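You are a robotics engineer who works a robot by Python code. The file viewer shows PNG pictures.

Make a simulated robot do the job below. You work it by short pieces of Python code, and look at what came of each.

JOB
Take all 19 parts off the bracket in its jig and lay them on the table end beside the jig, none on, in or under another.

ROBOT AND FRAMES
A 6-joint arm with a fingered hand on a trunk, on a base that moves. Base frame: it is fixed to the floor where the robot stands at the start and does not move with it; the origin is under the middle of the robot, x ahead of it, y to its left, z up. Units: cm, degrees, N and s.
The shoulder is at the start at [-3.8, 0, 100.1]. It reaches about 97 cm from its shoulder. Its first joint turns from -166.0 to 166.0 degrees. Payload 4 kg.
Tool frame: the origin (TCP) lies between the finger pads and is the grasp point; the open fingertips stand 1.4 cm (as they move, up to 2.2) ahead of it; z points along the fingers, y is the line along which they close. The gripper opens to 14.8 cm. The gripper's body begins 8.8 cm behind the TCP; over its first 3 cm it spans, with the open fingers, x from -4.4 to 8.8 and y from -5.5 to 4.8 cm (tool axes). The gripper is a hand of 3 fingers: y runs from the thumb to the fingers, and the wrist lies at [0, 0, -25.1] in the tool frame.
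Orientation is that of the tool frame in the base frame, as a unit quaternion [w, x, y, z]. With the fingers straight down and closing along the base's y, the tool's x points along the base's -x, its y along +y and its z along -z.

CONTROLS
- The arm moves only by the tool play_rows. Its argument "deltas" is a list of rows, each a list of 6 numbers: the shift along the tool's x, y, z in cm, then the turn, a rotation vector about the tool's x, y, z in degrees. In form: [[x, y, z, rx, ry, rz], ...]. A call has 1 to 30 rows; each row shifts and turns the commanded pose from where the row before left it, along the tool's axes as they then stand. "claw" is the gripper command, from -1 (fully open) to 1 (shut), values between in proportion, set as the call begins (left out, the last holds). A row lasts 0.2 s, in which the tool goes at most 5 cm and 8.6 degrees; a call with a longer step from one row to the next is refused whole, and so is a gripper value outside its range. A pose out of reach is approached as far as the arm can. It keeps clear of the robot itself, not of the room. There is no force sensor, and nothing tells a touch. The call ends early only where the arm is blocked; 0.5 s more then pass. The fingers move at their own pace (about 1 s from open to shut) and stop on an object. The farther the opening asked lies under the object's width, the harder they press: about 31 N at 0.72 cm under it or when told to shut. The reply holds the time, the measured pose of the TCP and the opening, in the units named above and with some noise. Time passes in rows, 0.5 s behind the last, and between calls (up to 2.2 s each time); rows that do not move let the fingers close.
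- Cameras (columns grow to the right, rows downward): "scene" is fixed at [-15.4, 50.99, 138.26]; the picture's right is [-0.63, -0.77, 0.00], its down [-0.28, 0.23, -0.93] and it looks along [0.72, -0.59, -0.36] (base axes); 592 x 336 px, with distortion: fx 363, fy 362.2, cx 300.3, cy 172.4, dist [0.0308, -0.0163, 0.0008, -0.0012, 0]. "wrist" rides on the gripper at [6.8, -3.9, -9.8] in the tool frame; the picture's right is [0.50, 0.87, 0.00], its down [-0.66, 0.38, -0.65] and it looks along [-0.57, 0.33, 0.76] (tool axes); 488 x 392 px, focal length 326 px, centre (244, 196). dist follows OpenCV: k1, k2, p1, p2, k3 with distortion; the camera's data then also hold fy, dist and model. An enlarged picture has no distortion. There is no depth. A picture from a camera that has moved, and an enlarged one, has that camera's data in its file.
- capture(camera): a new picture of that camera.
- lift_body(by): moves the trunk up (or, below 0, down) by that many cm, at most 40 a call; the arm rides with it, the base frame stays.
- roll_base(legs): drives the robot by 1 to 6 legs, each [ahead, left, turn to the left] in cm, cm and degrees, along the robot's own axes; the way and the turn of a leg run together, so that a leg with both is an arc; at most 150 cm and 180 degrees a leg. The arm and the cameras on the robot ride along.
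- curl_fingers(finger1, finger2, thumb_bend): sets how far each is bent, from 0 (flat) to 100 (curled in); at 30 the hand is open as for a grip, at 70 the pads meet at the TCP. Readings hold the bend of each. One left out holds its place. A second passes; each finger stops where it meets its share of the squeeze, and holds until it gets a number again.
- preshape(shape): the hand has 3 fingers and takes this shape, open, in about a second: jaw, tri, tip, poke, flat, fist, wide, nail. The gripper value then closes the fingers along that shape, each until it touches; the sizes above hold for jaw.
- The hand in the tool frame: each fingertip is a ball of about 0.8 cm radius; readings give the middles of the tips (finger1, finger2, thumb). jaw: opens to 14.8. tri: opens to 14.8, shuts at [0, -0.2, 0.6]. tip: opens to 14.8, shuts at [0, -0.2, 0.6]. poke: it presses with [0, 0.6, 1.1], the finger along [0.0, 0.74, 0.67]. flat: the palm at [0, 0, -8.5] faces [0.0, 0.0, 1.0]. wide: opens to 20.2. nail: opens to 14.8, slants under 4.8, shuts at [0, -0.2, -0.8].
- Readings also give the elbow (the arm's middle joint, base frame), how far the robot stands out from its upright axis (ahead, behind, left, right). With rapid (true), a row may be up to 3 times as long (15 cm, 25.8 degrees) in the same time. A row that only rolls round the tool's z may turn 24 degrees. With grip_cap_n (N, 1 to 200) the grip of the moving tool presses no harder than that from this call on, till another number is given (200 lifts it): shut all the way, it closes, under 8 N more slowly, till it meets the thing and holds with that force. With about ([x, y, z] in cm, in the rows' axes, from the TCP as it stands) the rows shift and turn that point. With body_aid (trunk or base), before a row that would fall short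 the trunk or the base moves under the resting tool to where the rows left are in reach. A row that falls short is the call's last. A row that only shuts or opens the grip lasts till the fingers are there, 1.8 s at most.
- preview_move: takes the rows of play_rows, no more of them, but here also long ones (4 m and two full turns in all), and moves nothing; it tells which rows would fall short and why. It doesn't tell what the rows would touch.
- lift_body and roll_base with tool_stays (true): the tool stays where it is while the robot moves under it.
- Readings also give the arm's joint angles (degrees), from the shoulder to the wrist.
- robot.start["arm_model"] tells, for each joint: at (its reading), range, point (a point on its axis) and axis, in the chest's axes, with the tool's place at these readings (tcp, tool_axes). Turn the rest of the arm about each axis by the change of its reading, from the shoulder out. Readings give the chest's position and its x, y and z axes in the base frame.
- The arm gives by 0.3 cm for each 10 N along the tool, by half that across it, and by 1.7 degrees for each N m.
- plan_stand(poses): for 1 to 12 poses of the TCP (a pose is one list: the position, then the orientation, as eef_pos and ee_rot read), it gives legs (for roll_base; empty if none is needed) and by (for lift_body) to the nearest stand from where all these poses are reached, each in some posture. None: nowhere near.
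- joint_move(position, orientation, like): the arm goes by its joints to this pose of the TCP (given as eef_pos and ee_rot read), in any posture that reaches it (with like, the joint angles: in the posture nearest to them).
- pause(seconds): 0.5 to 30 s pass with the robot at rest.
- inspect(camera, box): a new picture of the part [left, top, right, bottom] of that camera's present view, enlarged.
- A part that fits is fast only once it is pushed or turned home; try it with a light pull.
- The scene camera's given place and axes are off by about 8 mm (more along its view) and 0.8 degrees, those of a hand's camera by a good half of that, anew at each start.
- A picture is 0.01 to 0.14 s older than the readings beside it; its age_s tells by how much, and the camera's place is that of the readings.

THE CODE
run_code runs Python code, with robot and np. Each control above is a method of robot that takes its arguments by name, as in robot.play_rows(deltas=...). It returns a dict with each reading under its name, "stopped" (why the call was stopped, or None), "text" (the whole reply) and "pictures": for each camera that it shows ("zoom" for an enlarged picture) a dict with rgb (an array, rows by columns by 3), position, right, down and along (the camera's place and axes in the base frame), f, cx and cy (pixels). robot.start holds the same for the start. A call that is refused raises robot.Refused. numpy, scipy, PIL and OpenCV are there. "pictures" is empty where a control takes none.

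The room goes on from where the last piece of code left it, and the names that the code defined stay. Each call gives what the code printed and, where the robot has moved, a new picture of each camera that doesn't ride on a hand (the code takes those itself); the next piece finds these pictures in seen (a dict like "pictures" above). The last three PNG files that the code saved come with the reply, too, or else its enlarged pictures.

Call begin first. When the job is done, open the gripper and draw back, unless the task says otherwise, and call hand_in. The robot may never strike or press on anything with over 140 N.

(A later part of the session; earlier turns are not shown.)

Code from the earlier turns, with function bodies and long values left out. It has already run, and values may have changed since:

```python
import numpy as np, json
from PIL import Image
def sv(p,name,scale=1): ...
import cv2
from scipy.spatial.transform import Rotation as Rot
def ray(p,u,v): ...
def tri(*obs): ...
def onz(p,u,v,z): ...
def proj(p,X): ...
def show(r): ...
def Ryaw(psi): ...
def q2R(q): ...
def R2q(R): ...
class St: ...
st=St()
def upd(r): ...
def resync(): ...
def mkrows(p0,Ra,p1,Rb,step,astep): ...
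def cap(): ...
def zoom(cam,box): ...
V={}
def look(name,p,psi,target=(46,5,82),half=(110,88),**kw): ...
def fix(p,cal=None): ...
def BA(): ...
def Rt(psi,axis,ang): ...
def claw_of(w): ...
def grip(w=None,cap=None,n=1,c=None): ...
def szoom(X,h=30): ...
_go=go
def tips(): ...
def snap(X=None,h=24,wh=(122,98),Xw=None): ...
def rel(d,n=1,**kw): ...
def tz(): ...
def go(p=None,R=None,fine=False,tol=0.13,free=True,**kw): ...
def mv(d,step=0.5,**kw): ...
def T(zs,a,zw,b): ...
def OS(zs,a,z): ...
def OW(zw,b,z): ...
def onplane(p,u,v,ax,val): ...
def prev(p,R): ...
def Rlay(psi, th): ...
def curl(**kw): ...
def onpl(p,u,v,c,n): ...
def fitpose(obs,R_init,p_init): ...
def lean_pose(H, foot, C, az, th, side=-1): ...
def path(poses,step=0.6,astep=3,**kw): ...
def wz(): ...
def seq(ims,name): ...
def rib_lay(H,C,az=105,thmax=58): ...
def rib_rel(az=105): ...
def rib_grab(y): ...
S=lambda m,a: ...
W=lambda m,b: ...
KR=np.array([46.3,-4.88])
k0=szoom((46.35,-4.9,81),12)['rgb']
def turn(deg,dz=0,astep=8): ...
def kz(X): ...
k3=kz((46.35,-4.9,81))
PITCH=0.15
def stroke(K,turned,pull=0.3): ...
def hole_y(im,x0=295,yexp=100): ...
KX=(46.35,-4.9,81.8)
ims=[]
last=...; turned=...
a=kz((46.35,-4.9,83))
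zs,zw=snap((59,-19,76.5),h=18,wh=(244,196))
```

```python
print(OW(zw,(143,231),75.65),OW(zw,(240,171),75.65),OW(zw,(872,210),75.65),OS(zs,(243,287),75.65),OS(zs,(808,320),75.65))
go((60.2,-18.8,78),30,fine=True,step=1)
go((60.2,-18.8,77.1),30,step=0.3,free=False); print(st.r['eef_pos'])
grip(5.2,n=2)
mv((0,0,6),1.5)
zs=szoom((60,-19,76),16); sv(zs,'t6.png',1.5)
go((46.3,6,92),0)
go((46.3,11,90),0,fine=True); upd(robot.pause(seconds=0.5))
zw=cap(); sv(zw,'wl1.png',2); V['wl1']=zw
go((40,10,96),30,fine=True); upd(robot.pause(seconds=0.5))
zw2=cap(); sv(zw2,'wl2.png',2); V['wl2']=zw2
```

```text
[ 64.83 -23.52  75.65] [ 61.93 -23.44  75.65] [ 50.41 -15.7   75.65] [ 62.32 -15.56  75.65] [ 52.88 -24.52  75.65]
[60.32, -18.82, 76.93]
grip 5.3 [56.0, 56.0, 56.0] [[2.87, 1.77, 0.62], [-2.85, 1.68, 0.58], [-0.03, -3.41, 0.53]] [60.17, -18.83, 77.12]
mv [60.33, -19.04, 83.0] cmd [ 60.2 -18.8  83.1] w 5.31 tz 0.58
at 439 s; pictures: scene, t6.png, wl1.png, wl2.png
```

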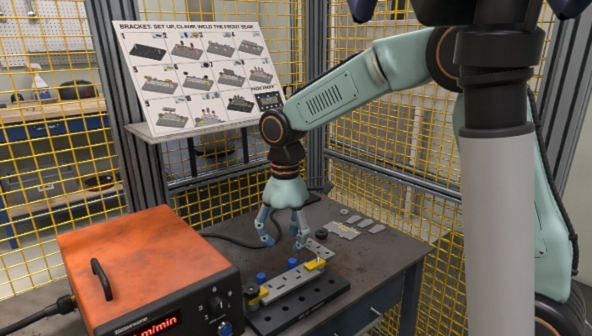

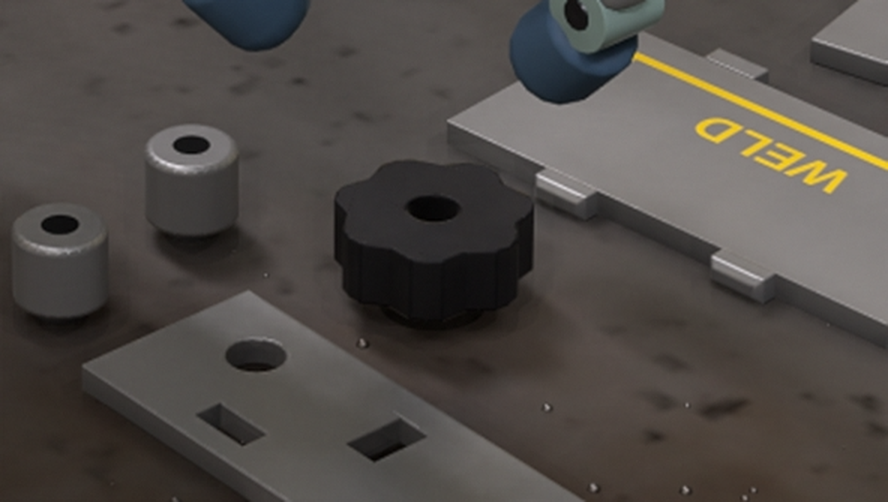

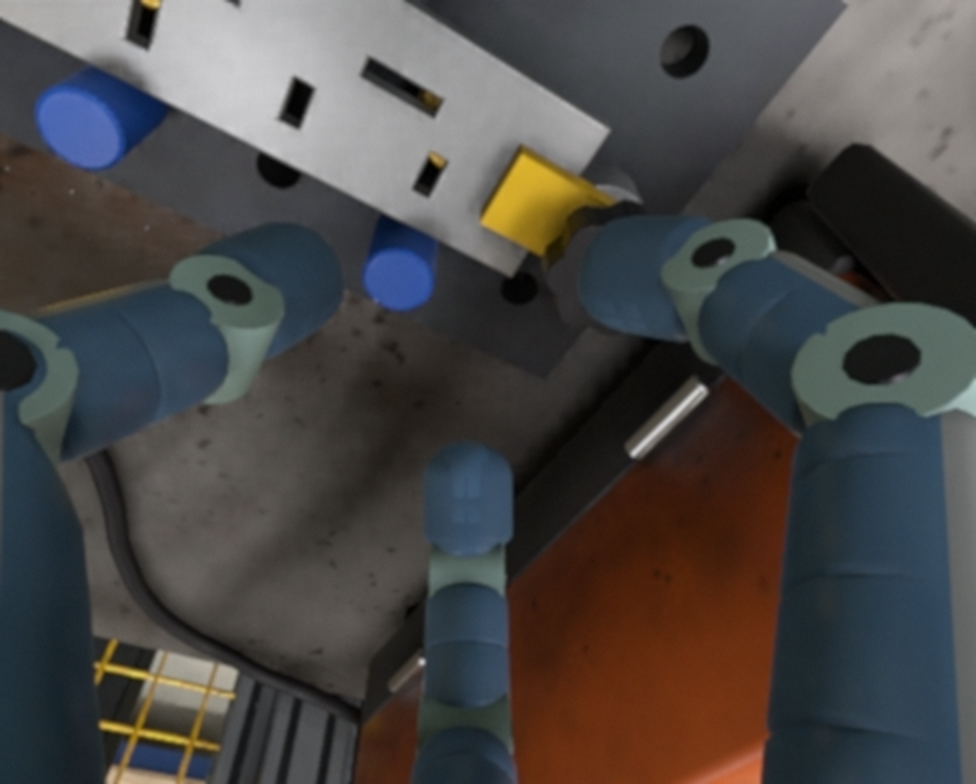

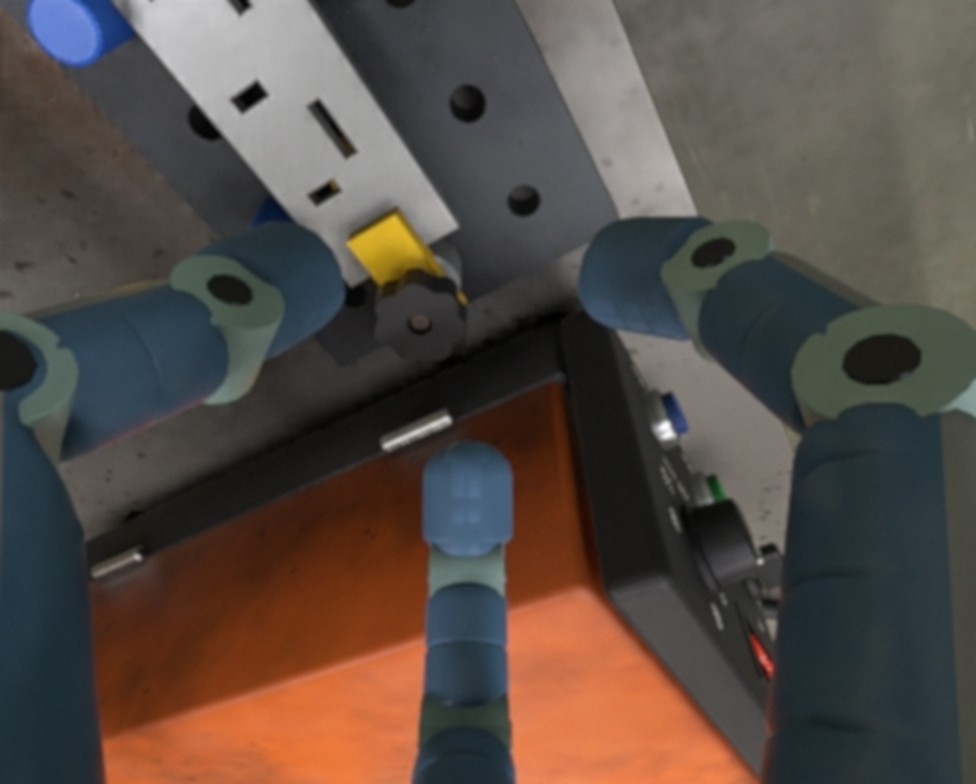

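```python
zs=szoom((43,20,87),34); sv(zs,'wl3.png',2); V['wl3']=zs
z2=zoom('wrist',[170,120,400,310]); sv(z2,'wl4.png',2); V['wl4']=z2
print('latch',tri((fix(V['wl1']),667/2,418/2),(fix(V['wl2']),417/2,430/2),(fix(V['v5']),674/2,610/2)))
print('orange corner',tri((fix(V['wl2']),563/2,379/2),(fix(V['v5']),868/2,556/2),(fix(V['v2']),567/2,752/2)))
print('knobL',tri((fix(V['wl2']),420/2,322/2),(fix(V['v4']),821/2,411/2),(fix(V['v3']),479/2,0)))
```

```text
latch (array([50.1 , 21.38, 82.24]), [0.07, 0.06, 0.07])
orange corner (array([42.35, 22.02, 82.3 ]), [0.11, 0.09, 0.09])
knobL (array([46.29, 16.02, 82.32]), [0.05, 0.03, 0.07])
at 439 s; pictures: wl3.png, wl4.png
```

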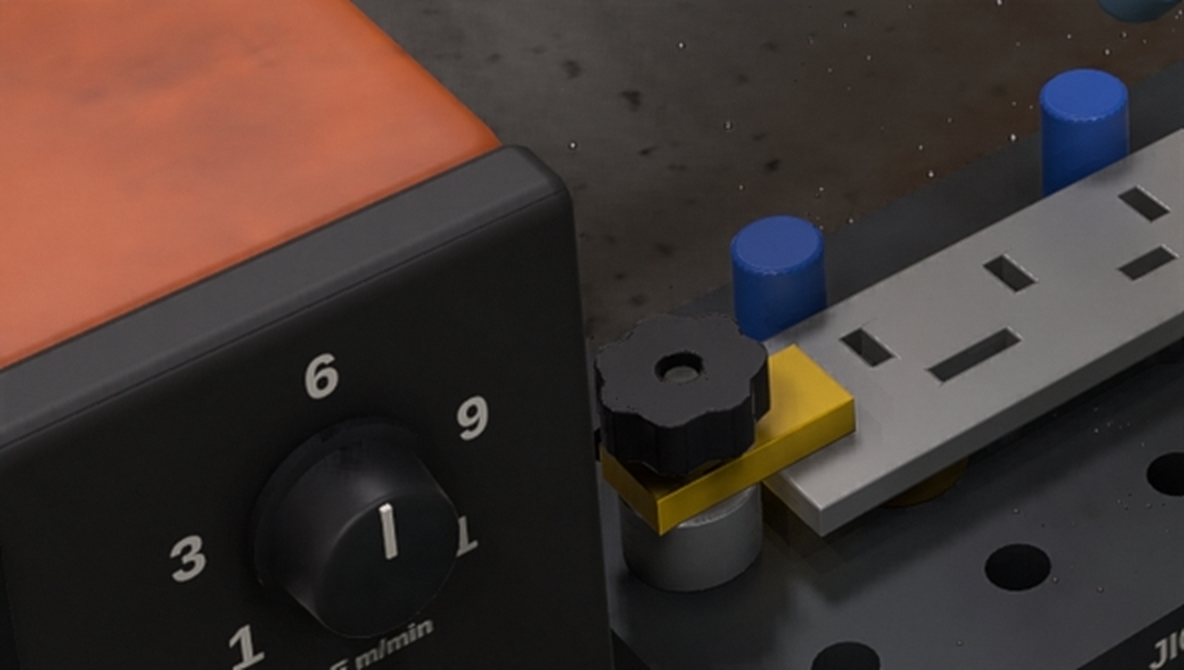

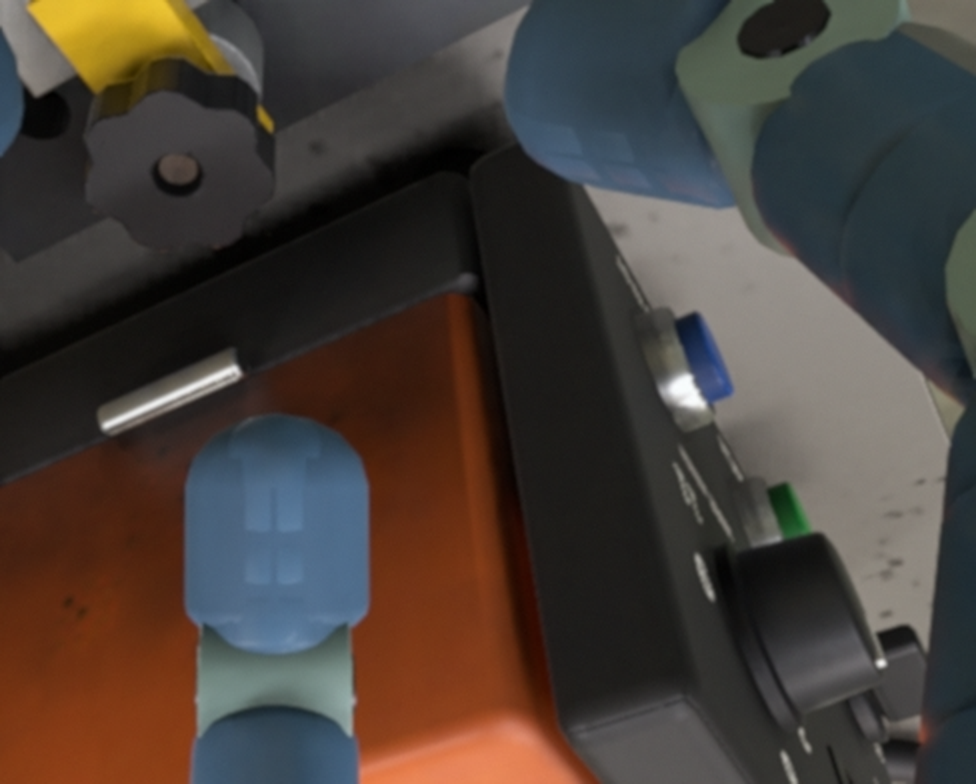

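```python
print(tri((fix(zs),513/2,146/2),(fix(z2),567/2,730/2)))
print(tri((fix(zs),562/2,190/2),(fix(z2),690/2,698/2)))
print(tri((fix(zs),680/2,367/2),(fix(z2),177/2,173/2)))
for x in (39.5,40,41,42): print(x,onplane(fix(zs),585/2,350/2,0,x))
print([onplane(fix(V['wl2']),u/2,v/2,1,21.7) for u,v in [(585,590),(110,737)]])
```

```text
(array([41.82, 22.09, 93.81]), [0.03, 0.03])
(array([39.77, 22.13, 93.89]), [0.03, 0.03])
(array([46.29, 16.09, 82.33]), [0.05, 0.05])
39.5 [39.5  22.04 90.06]
40 [40.   21.78 89.61]
41 [41.   21.26 88.72]
42 [42.   20.74 87.83]
[array([42.48, 21.7 , 93.7 ]), array([65.95, 21.7 , 93.55])]
at 439 s; pictures: none, as the robot has not moved
```

```python
KL=np.array([46.29,16.09])
RB=Rot.from_euler('x',8,degrees=True).as_matrix()@Ryaw(0); print((RB@[0,0,-1]).round(2))
def Rk(a): return Rot.from_euler('z',a,degrees=True).as_matrix()@RB
def pk(z): return np.array([*KL,z])-RB@np.array([0,0,0.55])
grip(5.2)
go((46.3,12,94),Rk(0))
go(pk(85),Rk(0),fine=True,step=2)
go(pk(81.7),Rk(0),fine=True,step=0.8); print(tips())
grip(5.0)
KLX=(46.29,16.09,82.2)
ax=RB.T@np.array([0,0,1.])
def vturn(deg,dz=0,astep=8,**kw):
    n=int(np.ceil(abs(deg)/astep))
    rows=[[float(x) for x in np.r_[ax*dz/n,ax*deg/n]]]*n
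    r=upd(robot.play_rows(deltas=rows,about=[0,0,0.55],**kw))
    if r['stopped']: print('STOPPED',r['text']); resync(); raise RuntimeError('stopped')
    c=st.p+st.R@np.array([0,0,0.55])+[0,0,dz]
    st.R=Rot.from_euler('z',deg,degrees=True).as_matrix()@st.R; st.p=c-st.R@np.array([0,0,0.55])
    return (np.array(r['eef_pos'])-st.p).round(2),np.degrees(Rot.from_matrix(q2R(r['ee_rot'])@st.R.T).as_rotvec()).round(1)
print(vturn(-20,astep=4)); a=cap()['rgb']; s1=szoom((46,18,85),22)['rgb']
grip(c=1,cap=18,n=2); b=cap()['rgb']
print(vturn(40,astep=5)); c=cap()['rgb']
grip(5.0,n=2); d=cap()['rgb']; s2=szoom((46,18,85),22)['rgb']
seq([a,b,c,d],'seq18.png'); seq([s1,s2],'seq19.png')
```

```text
[ 0.   -0.14  0.99]
grip 5.31 [56.0, 56.0, 56.0] [[2.87, 1.77, 0.62], [-2.85, 1.68, 0.58], [-0.03, -3.41, 0.53]] [39.99, 10.03, 96.04]
[[43.4  17.84 81.98]
 [49.12 17.74 82.02]
 [46.3  12.7  81.35]]
grip 4.7 [58.0, 58.0, 57.0] [[2.59, 1.52, 0.49], [-2.6, 1.45, 0.55], [-0.01, -3.14, 0.61]] [46.27, 15.99, 82.37]
(array([ 0.01, -0.06, -0.02]), array([0.2, 0.1, 0. ]))
grip 3.36 [62.0, 61.0, 60.0] [[2.01, 1.15, 0.56], [-2.1, 1.25, 0.58], [-0.02, -2.42, 0.48]] [46.26, 15.97, 82.17]
(array([-0.04, -0.06, -0.06]), array([-0.1, -0. , -0.1]))
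grip 4.94 [56.0, 56.0, 56.0] [[2.95, 1.72, 0.64], [-2.92, 1.65, 0.61], [0.02, -3.25, 0.56]] [46.3, 15.99, 82.18]
at 451 s; pictures: scene, seq18.png, seq19.png
```

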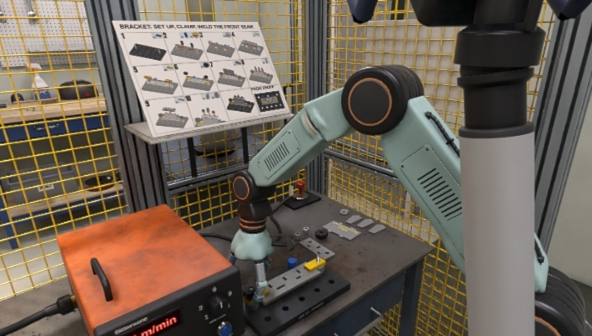

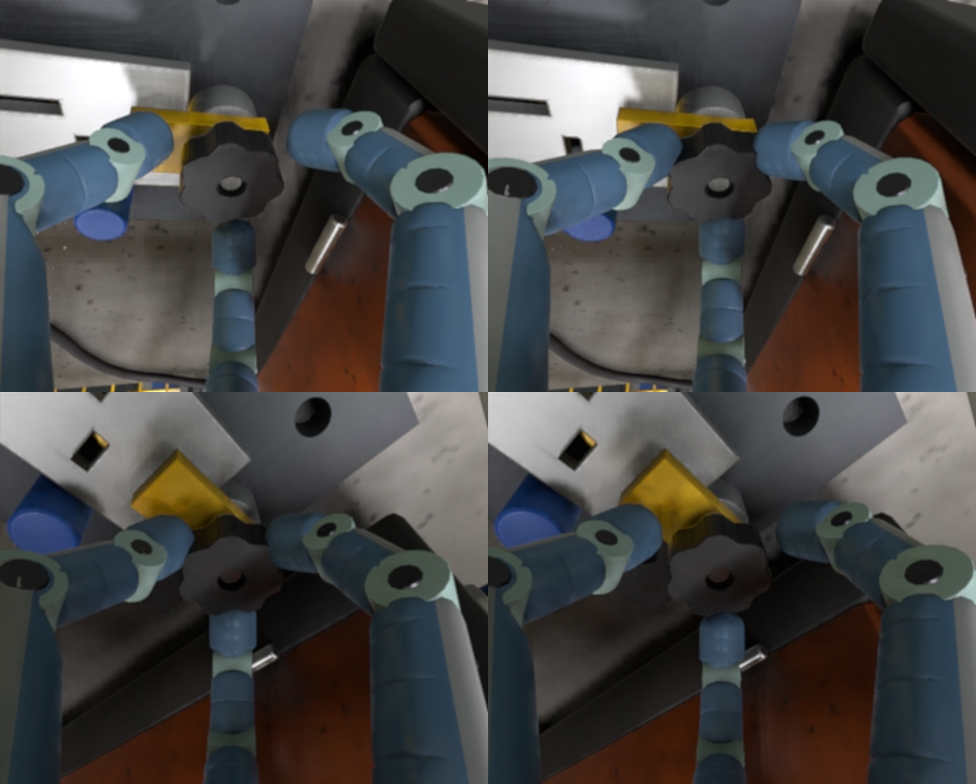

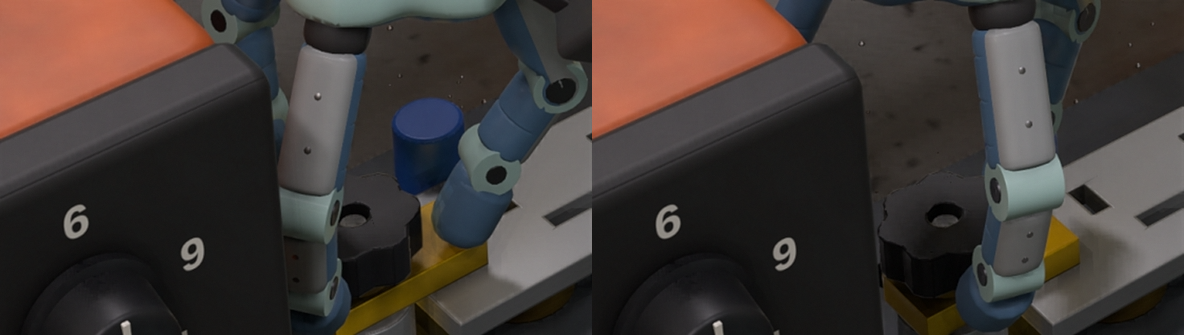

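```python
import time
tl=40
def kstroke():
    global tl
    # hand open at +20
    e,ea=vturn(-40,dz=PITCH*40/360)
    if np.linalg.norm(e)>0.25 or np.linalg.norm(ea)>0.8:
        print('err',e,ea); go(pk(81.7+PITCH*tl/360),Rk(-20),fine=True)
    upd(robot.play_rows(deltas=[[0]*6]*2,claw=1,grip_cap_n=15)); w=st.r['gripper_width']
    e2,ea2=vturn(40); tl+=40
    return w,e2,ea2
def kopen(): upd(robot.play_rows(deltas=[[0]*6]*2,claw=claw_of(4.9)))
im0=kz(KLX); h0=hole_y(im0,yexp=165); print(h0); t0=time.time(); ims=[im0]
for i in range(12):
    w,e,ea=kstroke(); kopen()
    if i%3==2:
        im=kz(KLX); print(tl,w,e,ea,hole_y(im,yexp=165)); ims.append(im)
    if np.linalg.norm(e)>0.4 or np.linalg.norm(ea)>1.2: print('check',e,ea); break
print(time.time()-t0)
seq([ims[0],ims[2],ims[3],ims[-1]],'seq20.png')
```

```text
(np.int64(173), np.int64(296), 24.9)
160 3.28 [0.06 0.04 0.01] [ 0.  -0.   0.1] (np.int64(172), np.int64(293), 23.3)
280 3.49 [ 0.04 -0.05 -0.07] [-0.1  0.2 -0.4] (np.int64(173), np.int64(287), 22.1)
400 3.39 [-0.01 -0.03  0.01] [-0.3  0.1 -0.1] (np.int64(176), np.int64(284), 19.2)
520 3.33 [-0.04  0.12 -0.21] [-0.2 -0.2  0.1] (np.int64(175), np.int64(284), 17.3)
96.03747200965881
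at 517 s; pictures: scene, seq20.png
```

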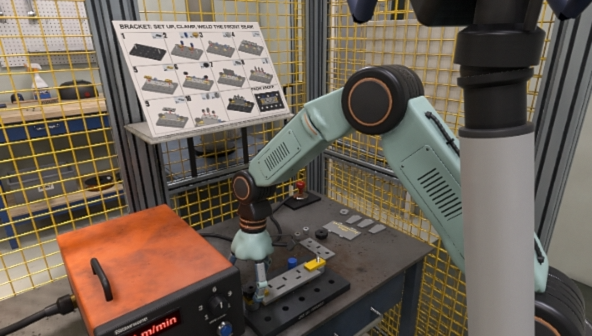

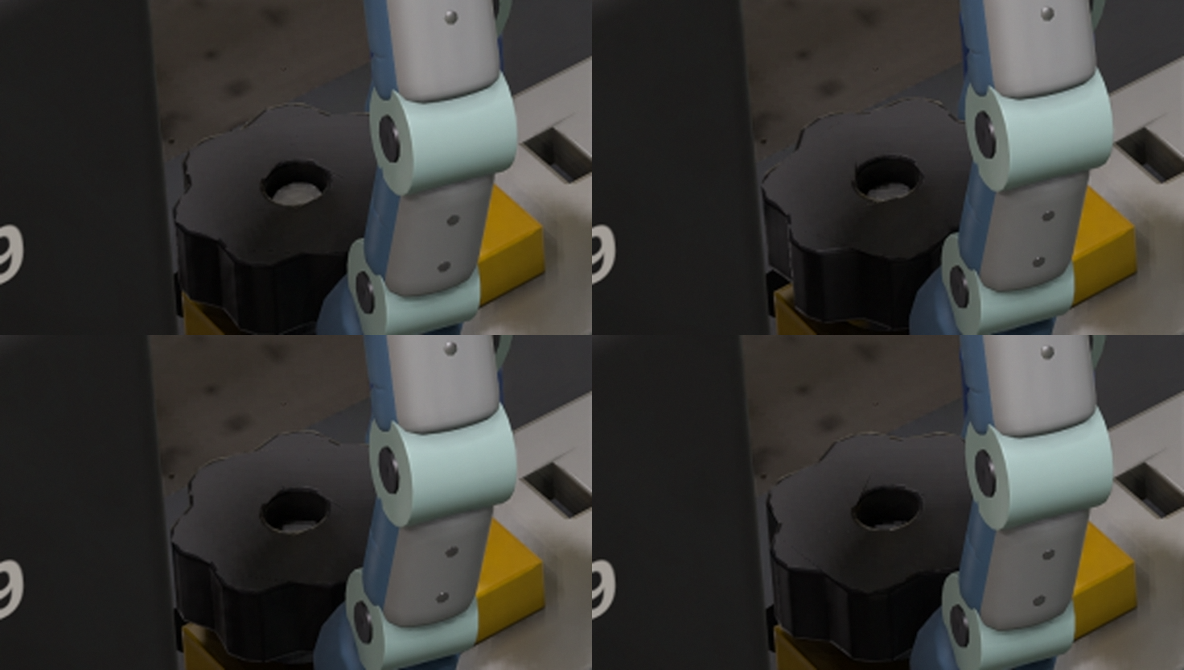

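```python
ims=[]
def pulltest():
    a=kz(KLX); z0=st.r['eef_pos'][2]
    _go(st.p+[0,0,0.4],st.R,step=0.15); b=kz(KLX); z1=st.r['eef_pos'][2]
    ha,hb=hole_y(a,yexp=160),hole_y(b,yexp=150); print('pull',tl,z0,z1,ha,hb); return a,b,ha[0]-hb[0]
while tl<1120:
    w,e,ea=kstroke()
    if np.linalg.norm(e)>0.4 or np.linalg.norm(ea)>1.2: print('check',e,ea); break
    if tl<1120: kopen()
a,b,d=pulltest()
seq([a,b],'seq21.png')
```

```text
err [-0.    0.12 -0.25] [ 0.2  0.  -0.4]
err [-0.13 -0.07 -0.21] [-0.2  0.1  0.3]
pull 1120 82.66 82.95 (np.int64(161), np.int64(283), 17.4) (np.int64(144), np.int64(283), 17.7)
at 603 s; pictures: scene, seq21.png
```

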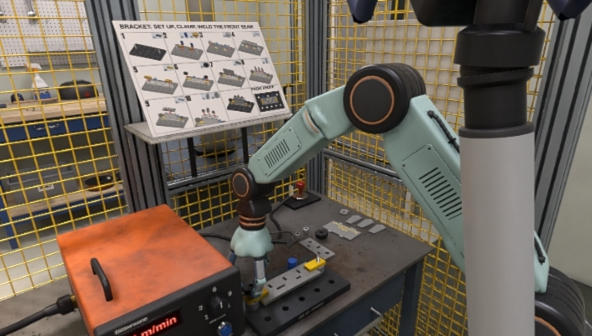

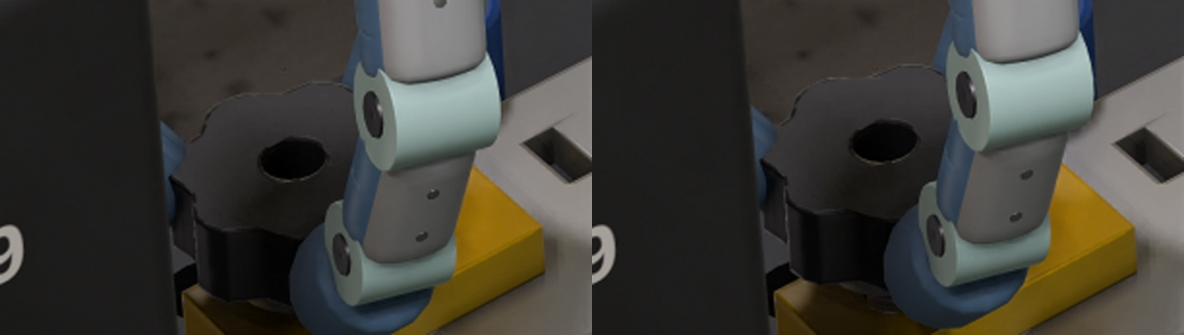

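```python
mv((0,0,0.8),0.2); mv((0,0,1.4),0.3); a=kz((46.29,16.09,83))
mv((0,-1,2),0.7); mv((0,-8,3),2)
def pk2(x,y,z,R): return np.array([x,y,z])-R@np.array([0,0,0.55])
go(pk2(54.3,-19.4,85,Rk(20)),Rk(20))
go(pk2(54.3,-19.4,77.8,Rk(20)),Rk(20),fine=True,step=1.2); b=szoom((55,-19,76),12)['rgb']
go(pk2(54.3,-19.4,76.78,Rk(20)),Rk(20),step=0.3,free=False); print(st.r['eef_pos'],tips())
grip(5.0,n=2)
mv((0,0,6),1.5); c=szoom((56,-19,76),12)['rgb']
go((46.3,-4,88),-90,fine=True); upd(robot.pause(seconds=0.5))
seq([a,b,c],'seq22.png')
zs,zw=snap((46.3,-4,80),h=16,wh=(200,160))
```

```text
mv [46.5, 16.14, 83.89] cmd [46.34 16.01 83.89] w 3.51 tz 0.52
mv [46.41, 16.03, 85.25] cmd [46.34 16.01 85.29] w 3.51 tz 0.52
mv [46.29, 15.26, 87.2] cmd [46.34 15.01 87.29] w 3.51 tz 0.52
mv [46.25, 6.98, 90.23] cmd [46.34  7.01 90.29] w 3.5 tz 0.51
[54.4, -19.56, 77.39] [[ 52.06 -19.07  77.09]
 [ 55.95 -17.62  77.07]
 [ 55.22 -21.81  76.49]]
grip 4.99 [57.0, 57.0, 57.0] [[2.95, 1.62, 0.6], [-2.86, 1.67, 0.58], [-0.06, -3.23, 0.61]] [54.39, -19.55, 77.43]
mv [54.48, -19.64, 83.3] cmd [ 54.33 -19.47  83.32] w 4.99 tz 0.59
snap 23 [46.31, -4.07, 88.05] 4.99
at 622 s; pictures: scene, seq22.png, s23.png, w23.png
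```

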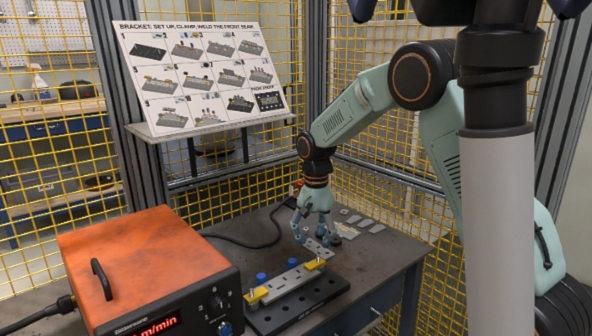

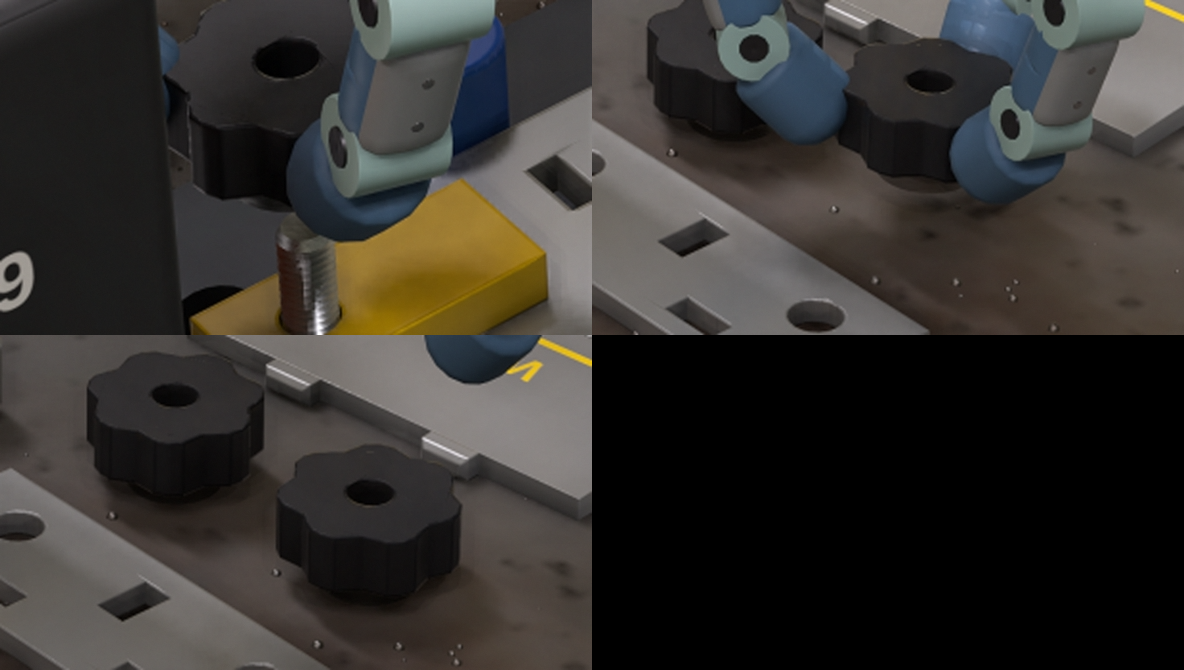

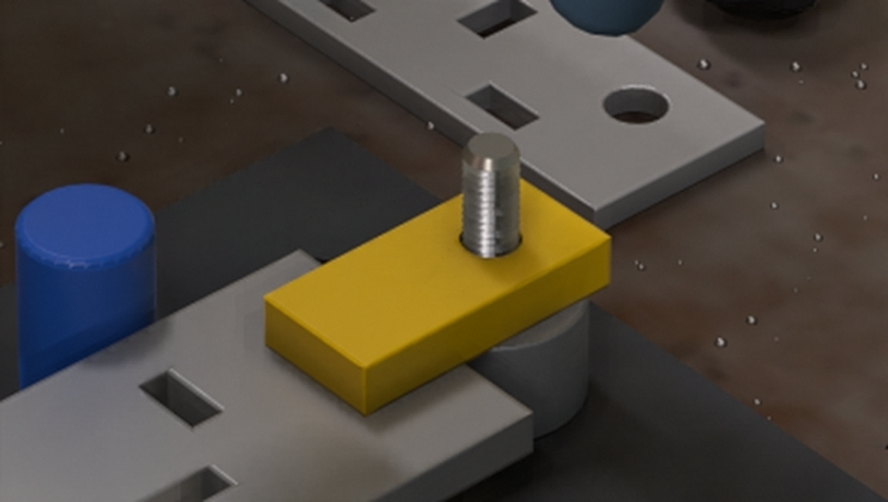

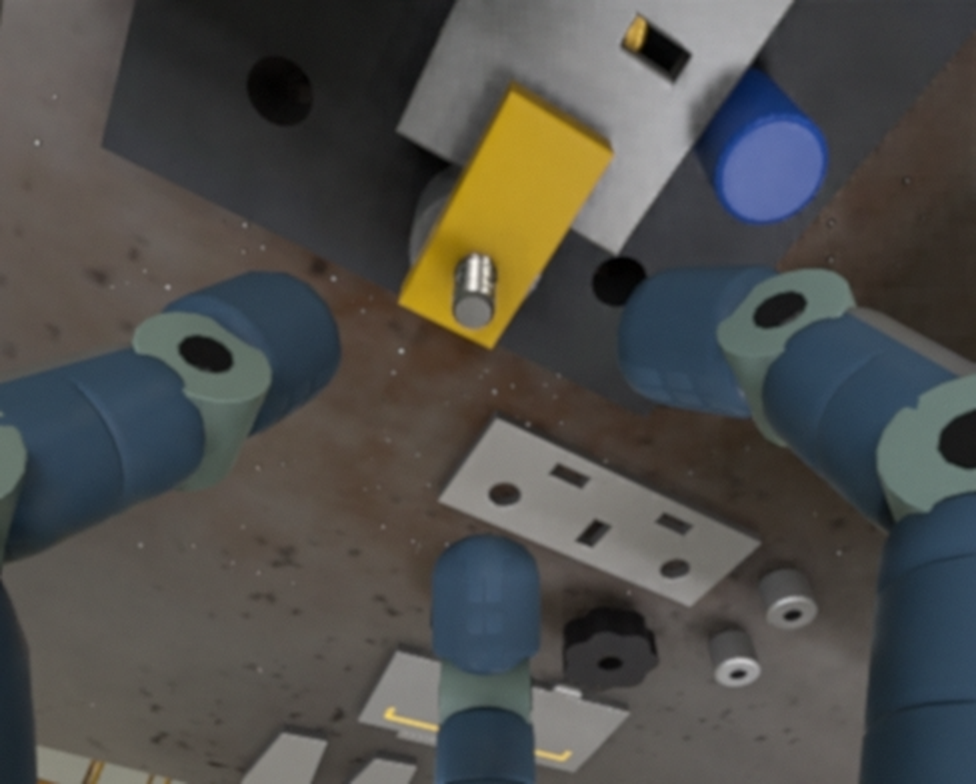

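```python
for n,a,b in [('FL',(365,366),(513,85)),('RL',(264,297),(612,151)),('FR',(611,237),(399,301)),('stud',(491,146),(474,310))]: print(n,T(zs,a,zw,b))
print(OW(zw,(491,349),80.0),OS(zs,(365,414),79.03), OS(zs,(532,412),79.03))
print('plate bottom',onplane(fix(zs),532/1.5,452/1.5,0,43.39),onplane(fix(zs),532/1.5,412/1.5,0,43.39))
zs2=szoom((46.3,15,80),16); sv(zs2,'cl.png',1.5)
```

```text
FL (array([45.04, -0.79, 80.16]), [0.07, 0.07])
RL (array([47.59, -0.83, 80.1 ]), [0.01, 0.01])
FR (array([45.1 , -6.44, 80.08]), [0.04, 0.04])
stud (array([46.39, -4.81, 81.96]), [0.04, 0.04])
[47.76 -6.51 80.  ] [45.18 -1.01 79.03] [43.44 -3.17 79.03]
plate bottom [43.39 -3.13 78.27] [43.39 -3.12 79.08]
at 622 s; pictures: cl.png
```

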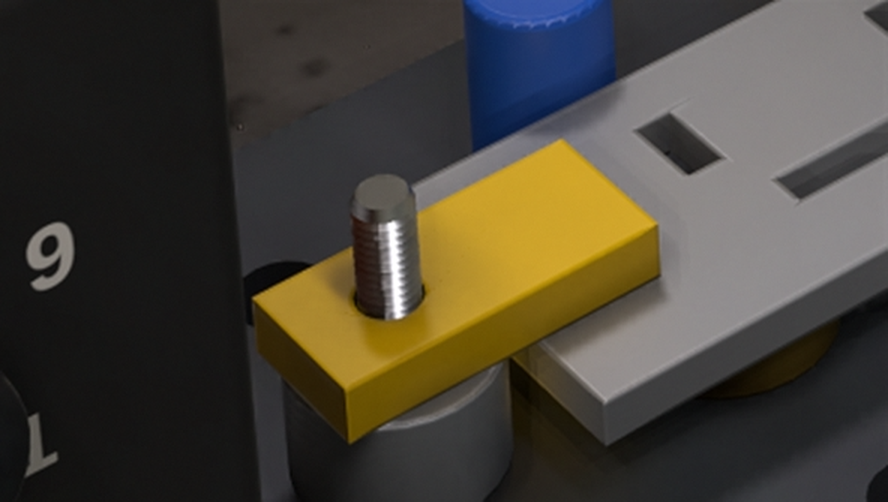

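```python
grip(4.4)
go((46.37,-5.35,86),0)
go((46.37,-5.35,82),0,fine=True,step=1.5)
go((46.37,-5.35,80.2),0,fine=True,step=0.6); print(tips())
grip(c=1,cap=12,n=2); print(tips()); pg=np.array(st.r['eef_pos']); a=kz((46.35,-4.5,80)); wa=wz()
mv((0,0,0.6),0.15); b=kz((46.35,-4.5,80)); wb=wz(); print(tips())
seq([a,b],'seq23.png'); seq([wa,wb],'seq24.png')
```

```text
grip 4.15 [62.0, 62.0, 59.0] [[2.06, 1.25, 0.43], [-2.13, 1.35, 0.32], [-0.01, -2.62, 0.5]] [46.31, -4.07, 88.05]
[[43.88 -3.85 79.81]
 [48.94 -3.83 79.63]
 [46.36 -8.36 79.59]]
grip 2.43 [63.0, 63.0, 64.0] [[1.81, 0.85, 0.58], [-1.77, 0.92, 0.59], [0.07, -1.77, 0.54]] [46.38, -5.31, 80.27]
[[44.57 -4.45 79.7 ]
 [48.15 -4.39 79.68]
 [46.31 -7.08 79.72]]
mv [46.24, -5.34, 80.73] cmd [46.37 -5.35 80.8 ] w 2.44 tz 0.61
[[44.43 -4.49 80.16]
 [48.01 -4.37 80.03]
 [46.17 -7.11 80.19]]
at 630 s; pictures: scene, seq23.png, seq24.png
```

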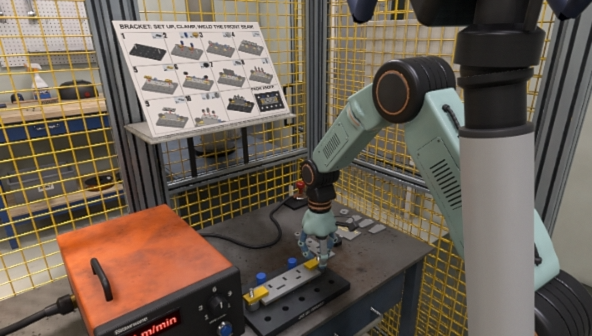

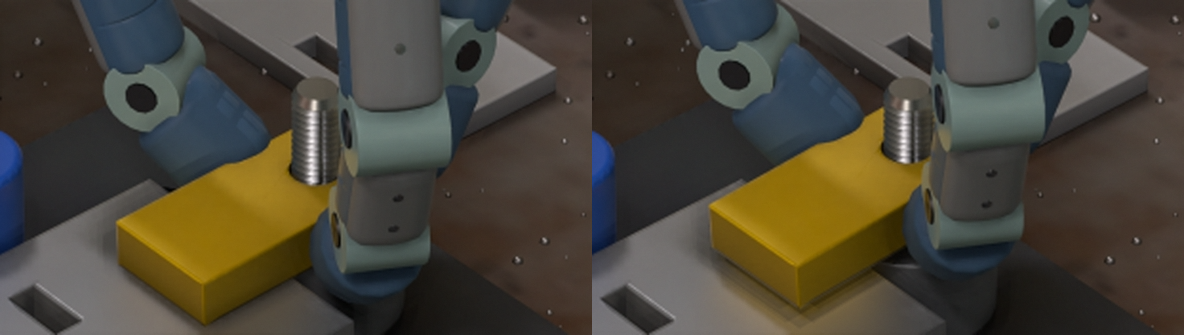

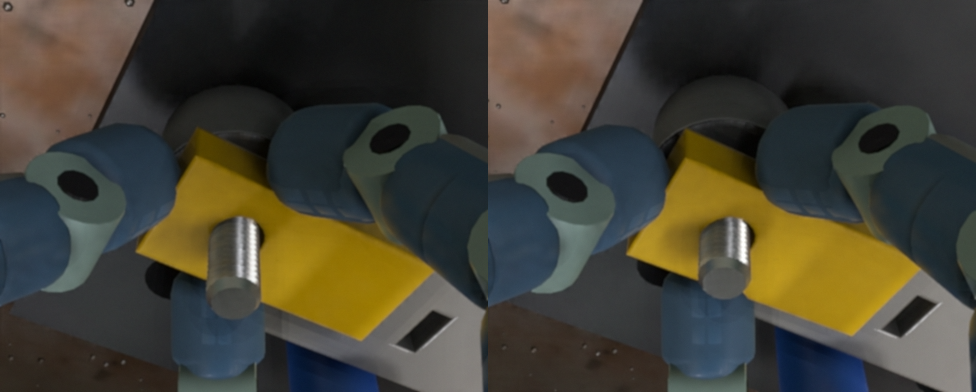

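```python
mv((0,0,1.4),0.2); print(st.r['fingertips'])
mv((0,0,1.6),0.25); print(st.r['fingertips']); a=kz((46.35,-4.5,82))
go((46.4,-15.3,83),0,step=2)
go((46.4,-15.3,77.5),0,fine=True,step=1.2); b=szoom((46.4,-14,76),12)['rgb']
go((46.4,-15.3,76.42),0,step=0.3,free=False); print(st.r['eef_pos'])
grip(3.9,n=2)
mv((0,0,7),1.5); c=szoom((46.4,-14,76),12)['rgb']
go((46.3,8,88),0)
go((46.3,13.5,86),0,fine=True); upd(robot.pause(seconds=0.5))
seq([a,b,c],'seq25.png')
zs,zw=snap((46.3,15,80),h=16,wh=(150,120))
```

```text
mv [46.33, -5.28, 82.32] cmd [46.37 -5.35 82.2 ] w 2.45 tz 0.54
[[1.81, 0.99, 0.56], [-1.77, 0.97, 0.7], [0.08, -1.65, 0.35]]
mv [46.29, -5.39, 83.93] cmd [46.37 -5.35 83.8 ] w 2.35 tz 0.6
[[1.81, 0.99, 0.56], [-1.77, 0.97, 0.7], [-0.03, -1.51, 0.54]]
[46.37, -15.33, 76.56]
grip 4.1 [58.0, 59.0, 59.0] [[2.64, 1.55, 0.6], [-2.39, 1.38, 0.57], [0.0, -2.73, 0.59]] [46.37, -15.32, 76.53]
mv [46.53, -15.29, 83.52] cmd [ 46.4  -15.3   83.42] w 3.94 tz 0.59
snap 24 [46.31, 13.44, 86.02] 3.92
at 645 s; pictures: scene, seq25.png, s24.png, w24.png
```

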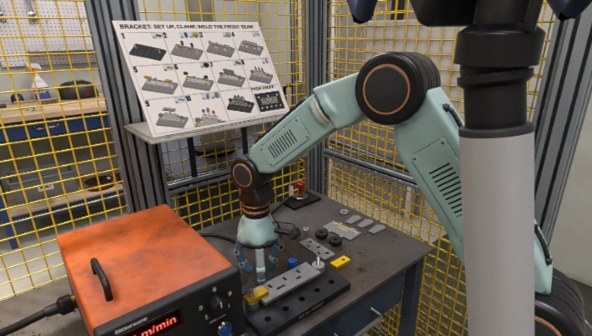

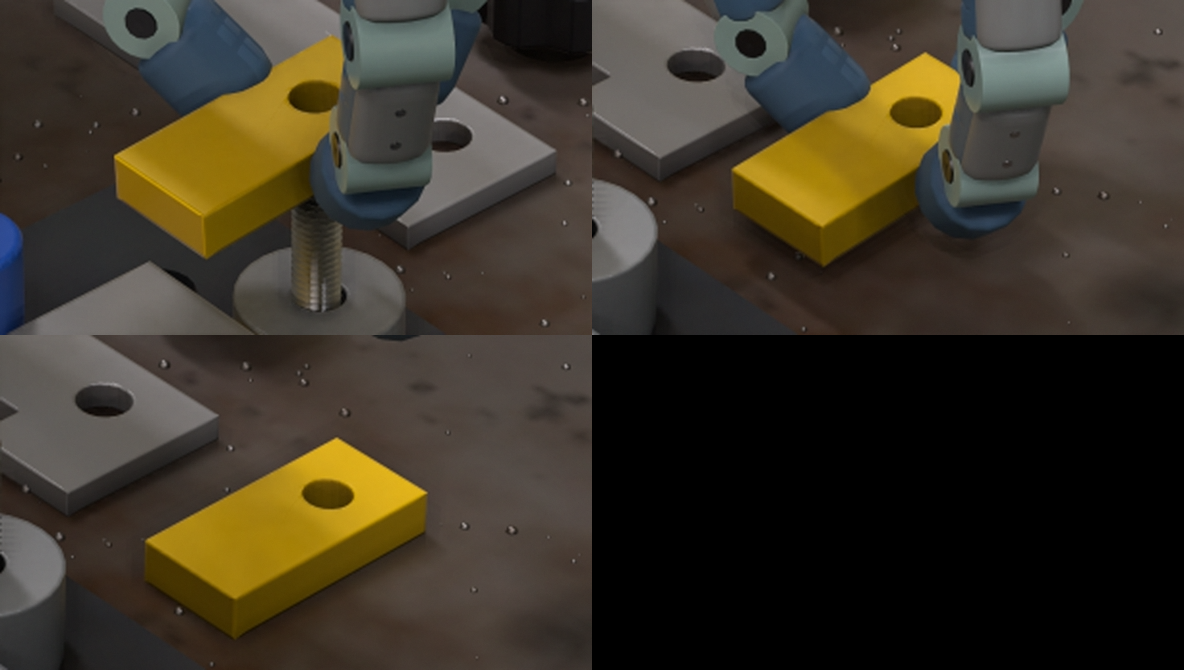

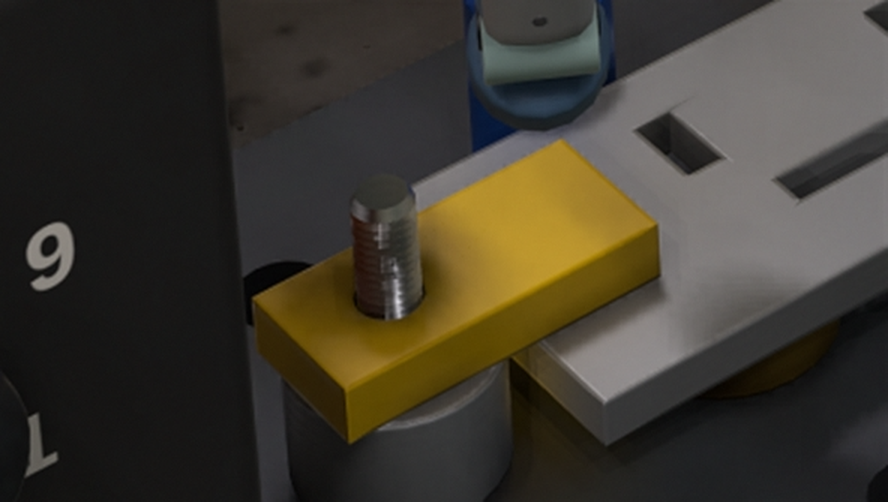

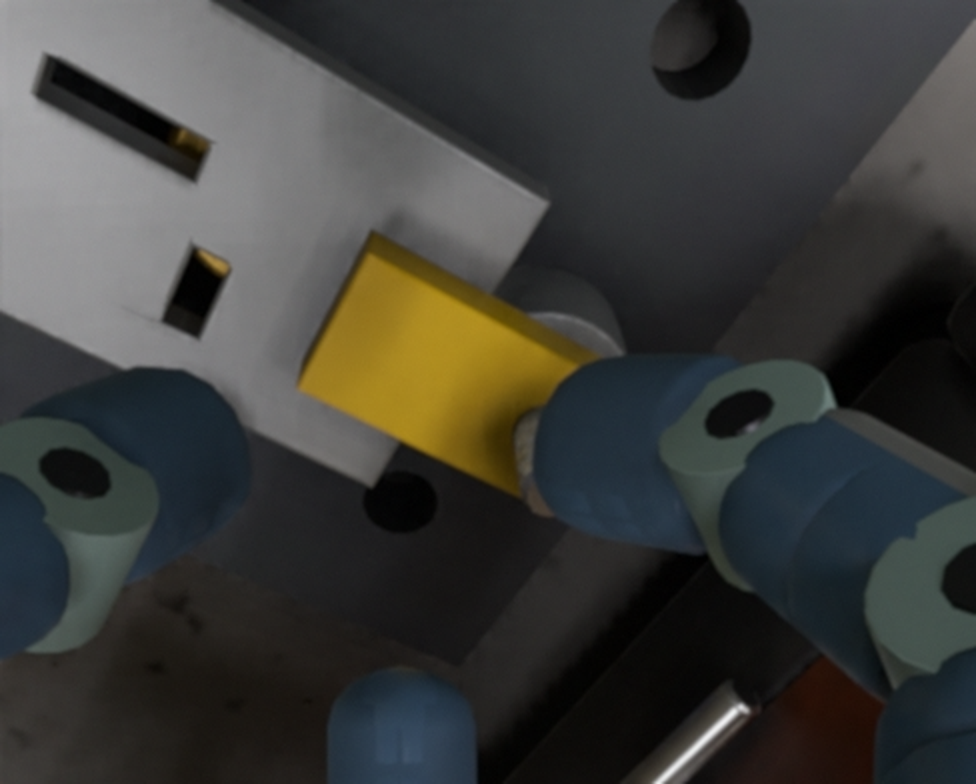

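```python
print(T(zs,(658,224),zw,(372,252)),T(zs,(561,140),zw,(299,387)),OS(zs,(345,387),80.08),OS(zs,(253,300),80.08))
RC=Rot.from_euler('x',-5,degrees=True).as_matrix()@Ryaw(0)
grip(5.7,n=2)
go(pk2(46.32,14.4,83,RC),RC,fine=True,step=1.5)
go(pk2(46.32,14.4,79.77,RC),RC,fine=True,step=0.6); print(tips())
grip(c=1,cap=12,n=2); print(tips()); pg=np.array(st.r['eef_pos']); a=kz((46.35,15,80)); wa=wz()
mv((0,0,0.6),0.15); b=kz((46.35,15,80)); wb=wz(); print(tips())
seq([a,b],'seq26.png'); seq([wa,wb],'seq27.png')
```

```text
(array([45.04, 12.14, 80.13]), [0.07, 0.07]) (array([47.64, 12.15, 80.11]), [0.07, 0.07]) [45.02 17.62 80.08] [47.5  17.68 80.08]
grip 5.64 [55.0, 55.0, 55.0] [[3.06, 1.89, 0.58], [-3.05, 1.84, 0.59], [-0.08, -3.64, 0.54]] [46.3, 13.44, 86.02]
[[43.26 16.36 79.6 ]
 [49.37 16.31 79.61]
 [46.34 10.75 80.1 ]]
grip 3.61 [63.0, 63.0, 58.0] [[1.92, 0.77, 0.56], [-1.9, 0.92, 0.47], [0.04, -2.78, 0.54]] [46.27, 14.42, 80.27]
[[44.35 15.14 79.65]
 [48.17 15.3  79.72]
 [46.24 11.6  79.97]]
mv [46.32, 14.29, 80.89] cmd [46.32 14.45 80.92] w 3.37 tz 0.51
[[44.53 14.97 80.28]
 [48.22 15.17 80.34]
 [46.34 11.51 80.6 ]]
at 653 s; pictures: scene, seq26.png, seq27.png
```

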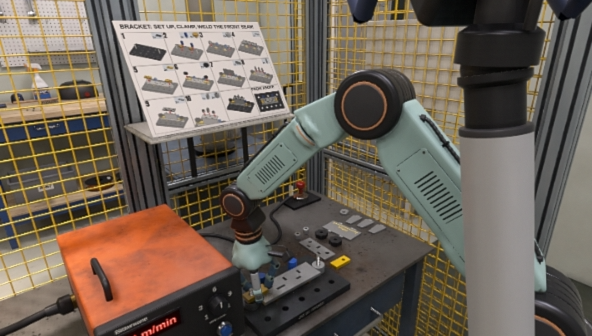

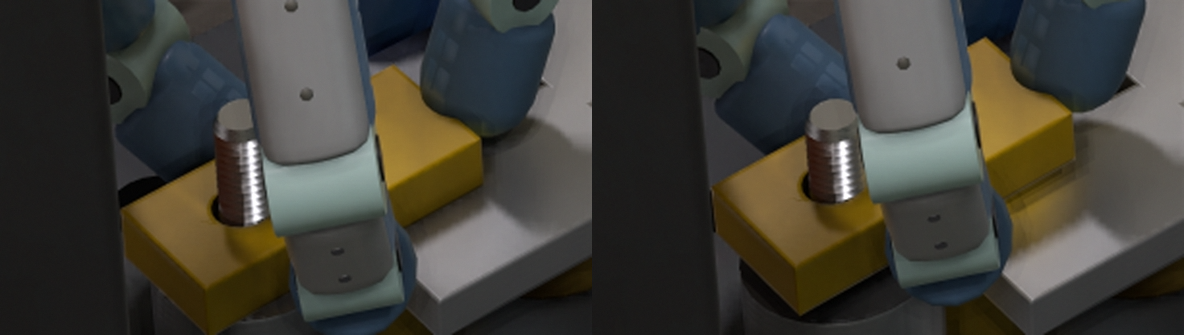

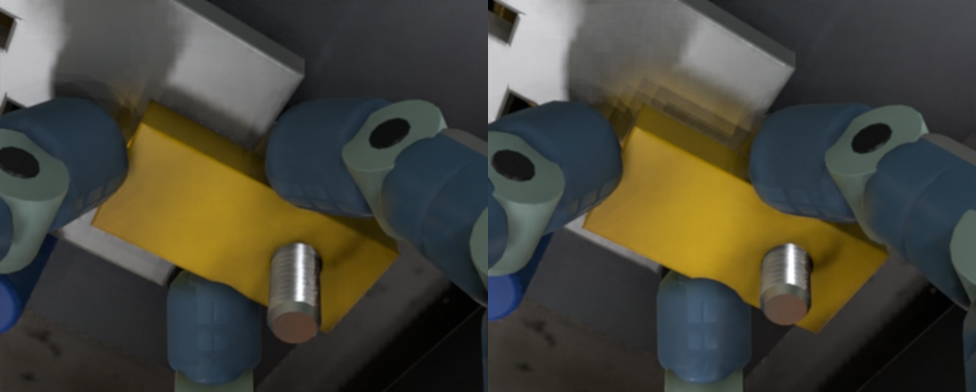

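```python
mv((0,0,1.4),0.2); print(st.r['fingertips'])
mv((0,0,1.6),0.25); print(st.r['fingertips']); a=kz((46.35,15,82))
mv((0,-3,2),1)
go(pk2(40.8,-14.1,85,RC),RC,step=2.5)
go(pk2(40.8,-14.1,77,RC),RC,fine=True,step=1.2); b=szoom((41,-14,76),12)['rgb']; print(st.r['fingertips'])
go(pk2(40.8,-14.1,75.95,RC),RC,step=0.3,free=False); print(st.r['eef_pos'])
curl(finger1=59,finger2=59,thumb_bend=54)
mv((0,0,7),1.5); c=szoom((43,-14,76),12)['rgb']
seq([a,b,c],'seq28.png')
go((44,0,90),-60)
grip(12,n=2)
go((44,5.6,88),-90,fine=True); upd(robot.pause(seconds=0.5))
zs,zw=snap((46.3,5.6,79),h=30,wh=(244,196))
```

```text
mv [46.44, 14.26, 82.4] cmd [46.32 14.45 82.32] w 3.33 tz 0.5
[[1.76, 0.91, 0.54], [-1.83, 0.97, 0.5], [-0.1, -2.66, 0.47]]
mv [46.55, 14.45, 84.01] cmd [46.32 14.45 83.92] w 3.34 tz 0.59
[[1.76, 0.98, 0.63], [-1.89, 1.12, 0.62], [-0.14, -2.46, 0.51]]
mv [46.56, 11.5, 86.09] cmd [46.32 11.45 85.92] w 3.36 tz 0.54
[[1.82, 0.95, 0.65], [-1.88, 1.21, 0.57], [-0.14, -2.46, 0.51]]
[40.77, -14.15, 76.7]
curl [59.0, 59.0, 54.0] [[2.39, 1.44, 0.57], [-2.34, 1.45, 0.46], [0.05, -3.69, 0.58]] [40.78, -14.15, 76.74]
mv [40.88, -14.06, 83.54] cmd [ 40.8  -14.05  83.5 ] w 4.22 tz 0.58
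go [44.  0. 90.] err [-0.13 -0.11  0.26] [-0.1 -0.1 -0. ] w 4.22
grip 11.89 [38.0, 38.0, 38.0] [[5.93, 3.39, 0.58], [-5.82, 3.33, 0.58], [-0.07, -6.77, 0.55]] [43.87, -0.11, 90.23]
snap 25 [44.03, 5.55, 88.03] 11.89
at 676 s; pictures: scene, seq28.png, s25.png, w25.png
```

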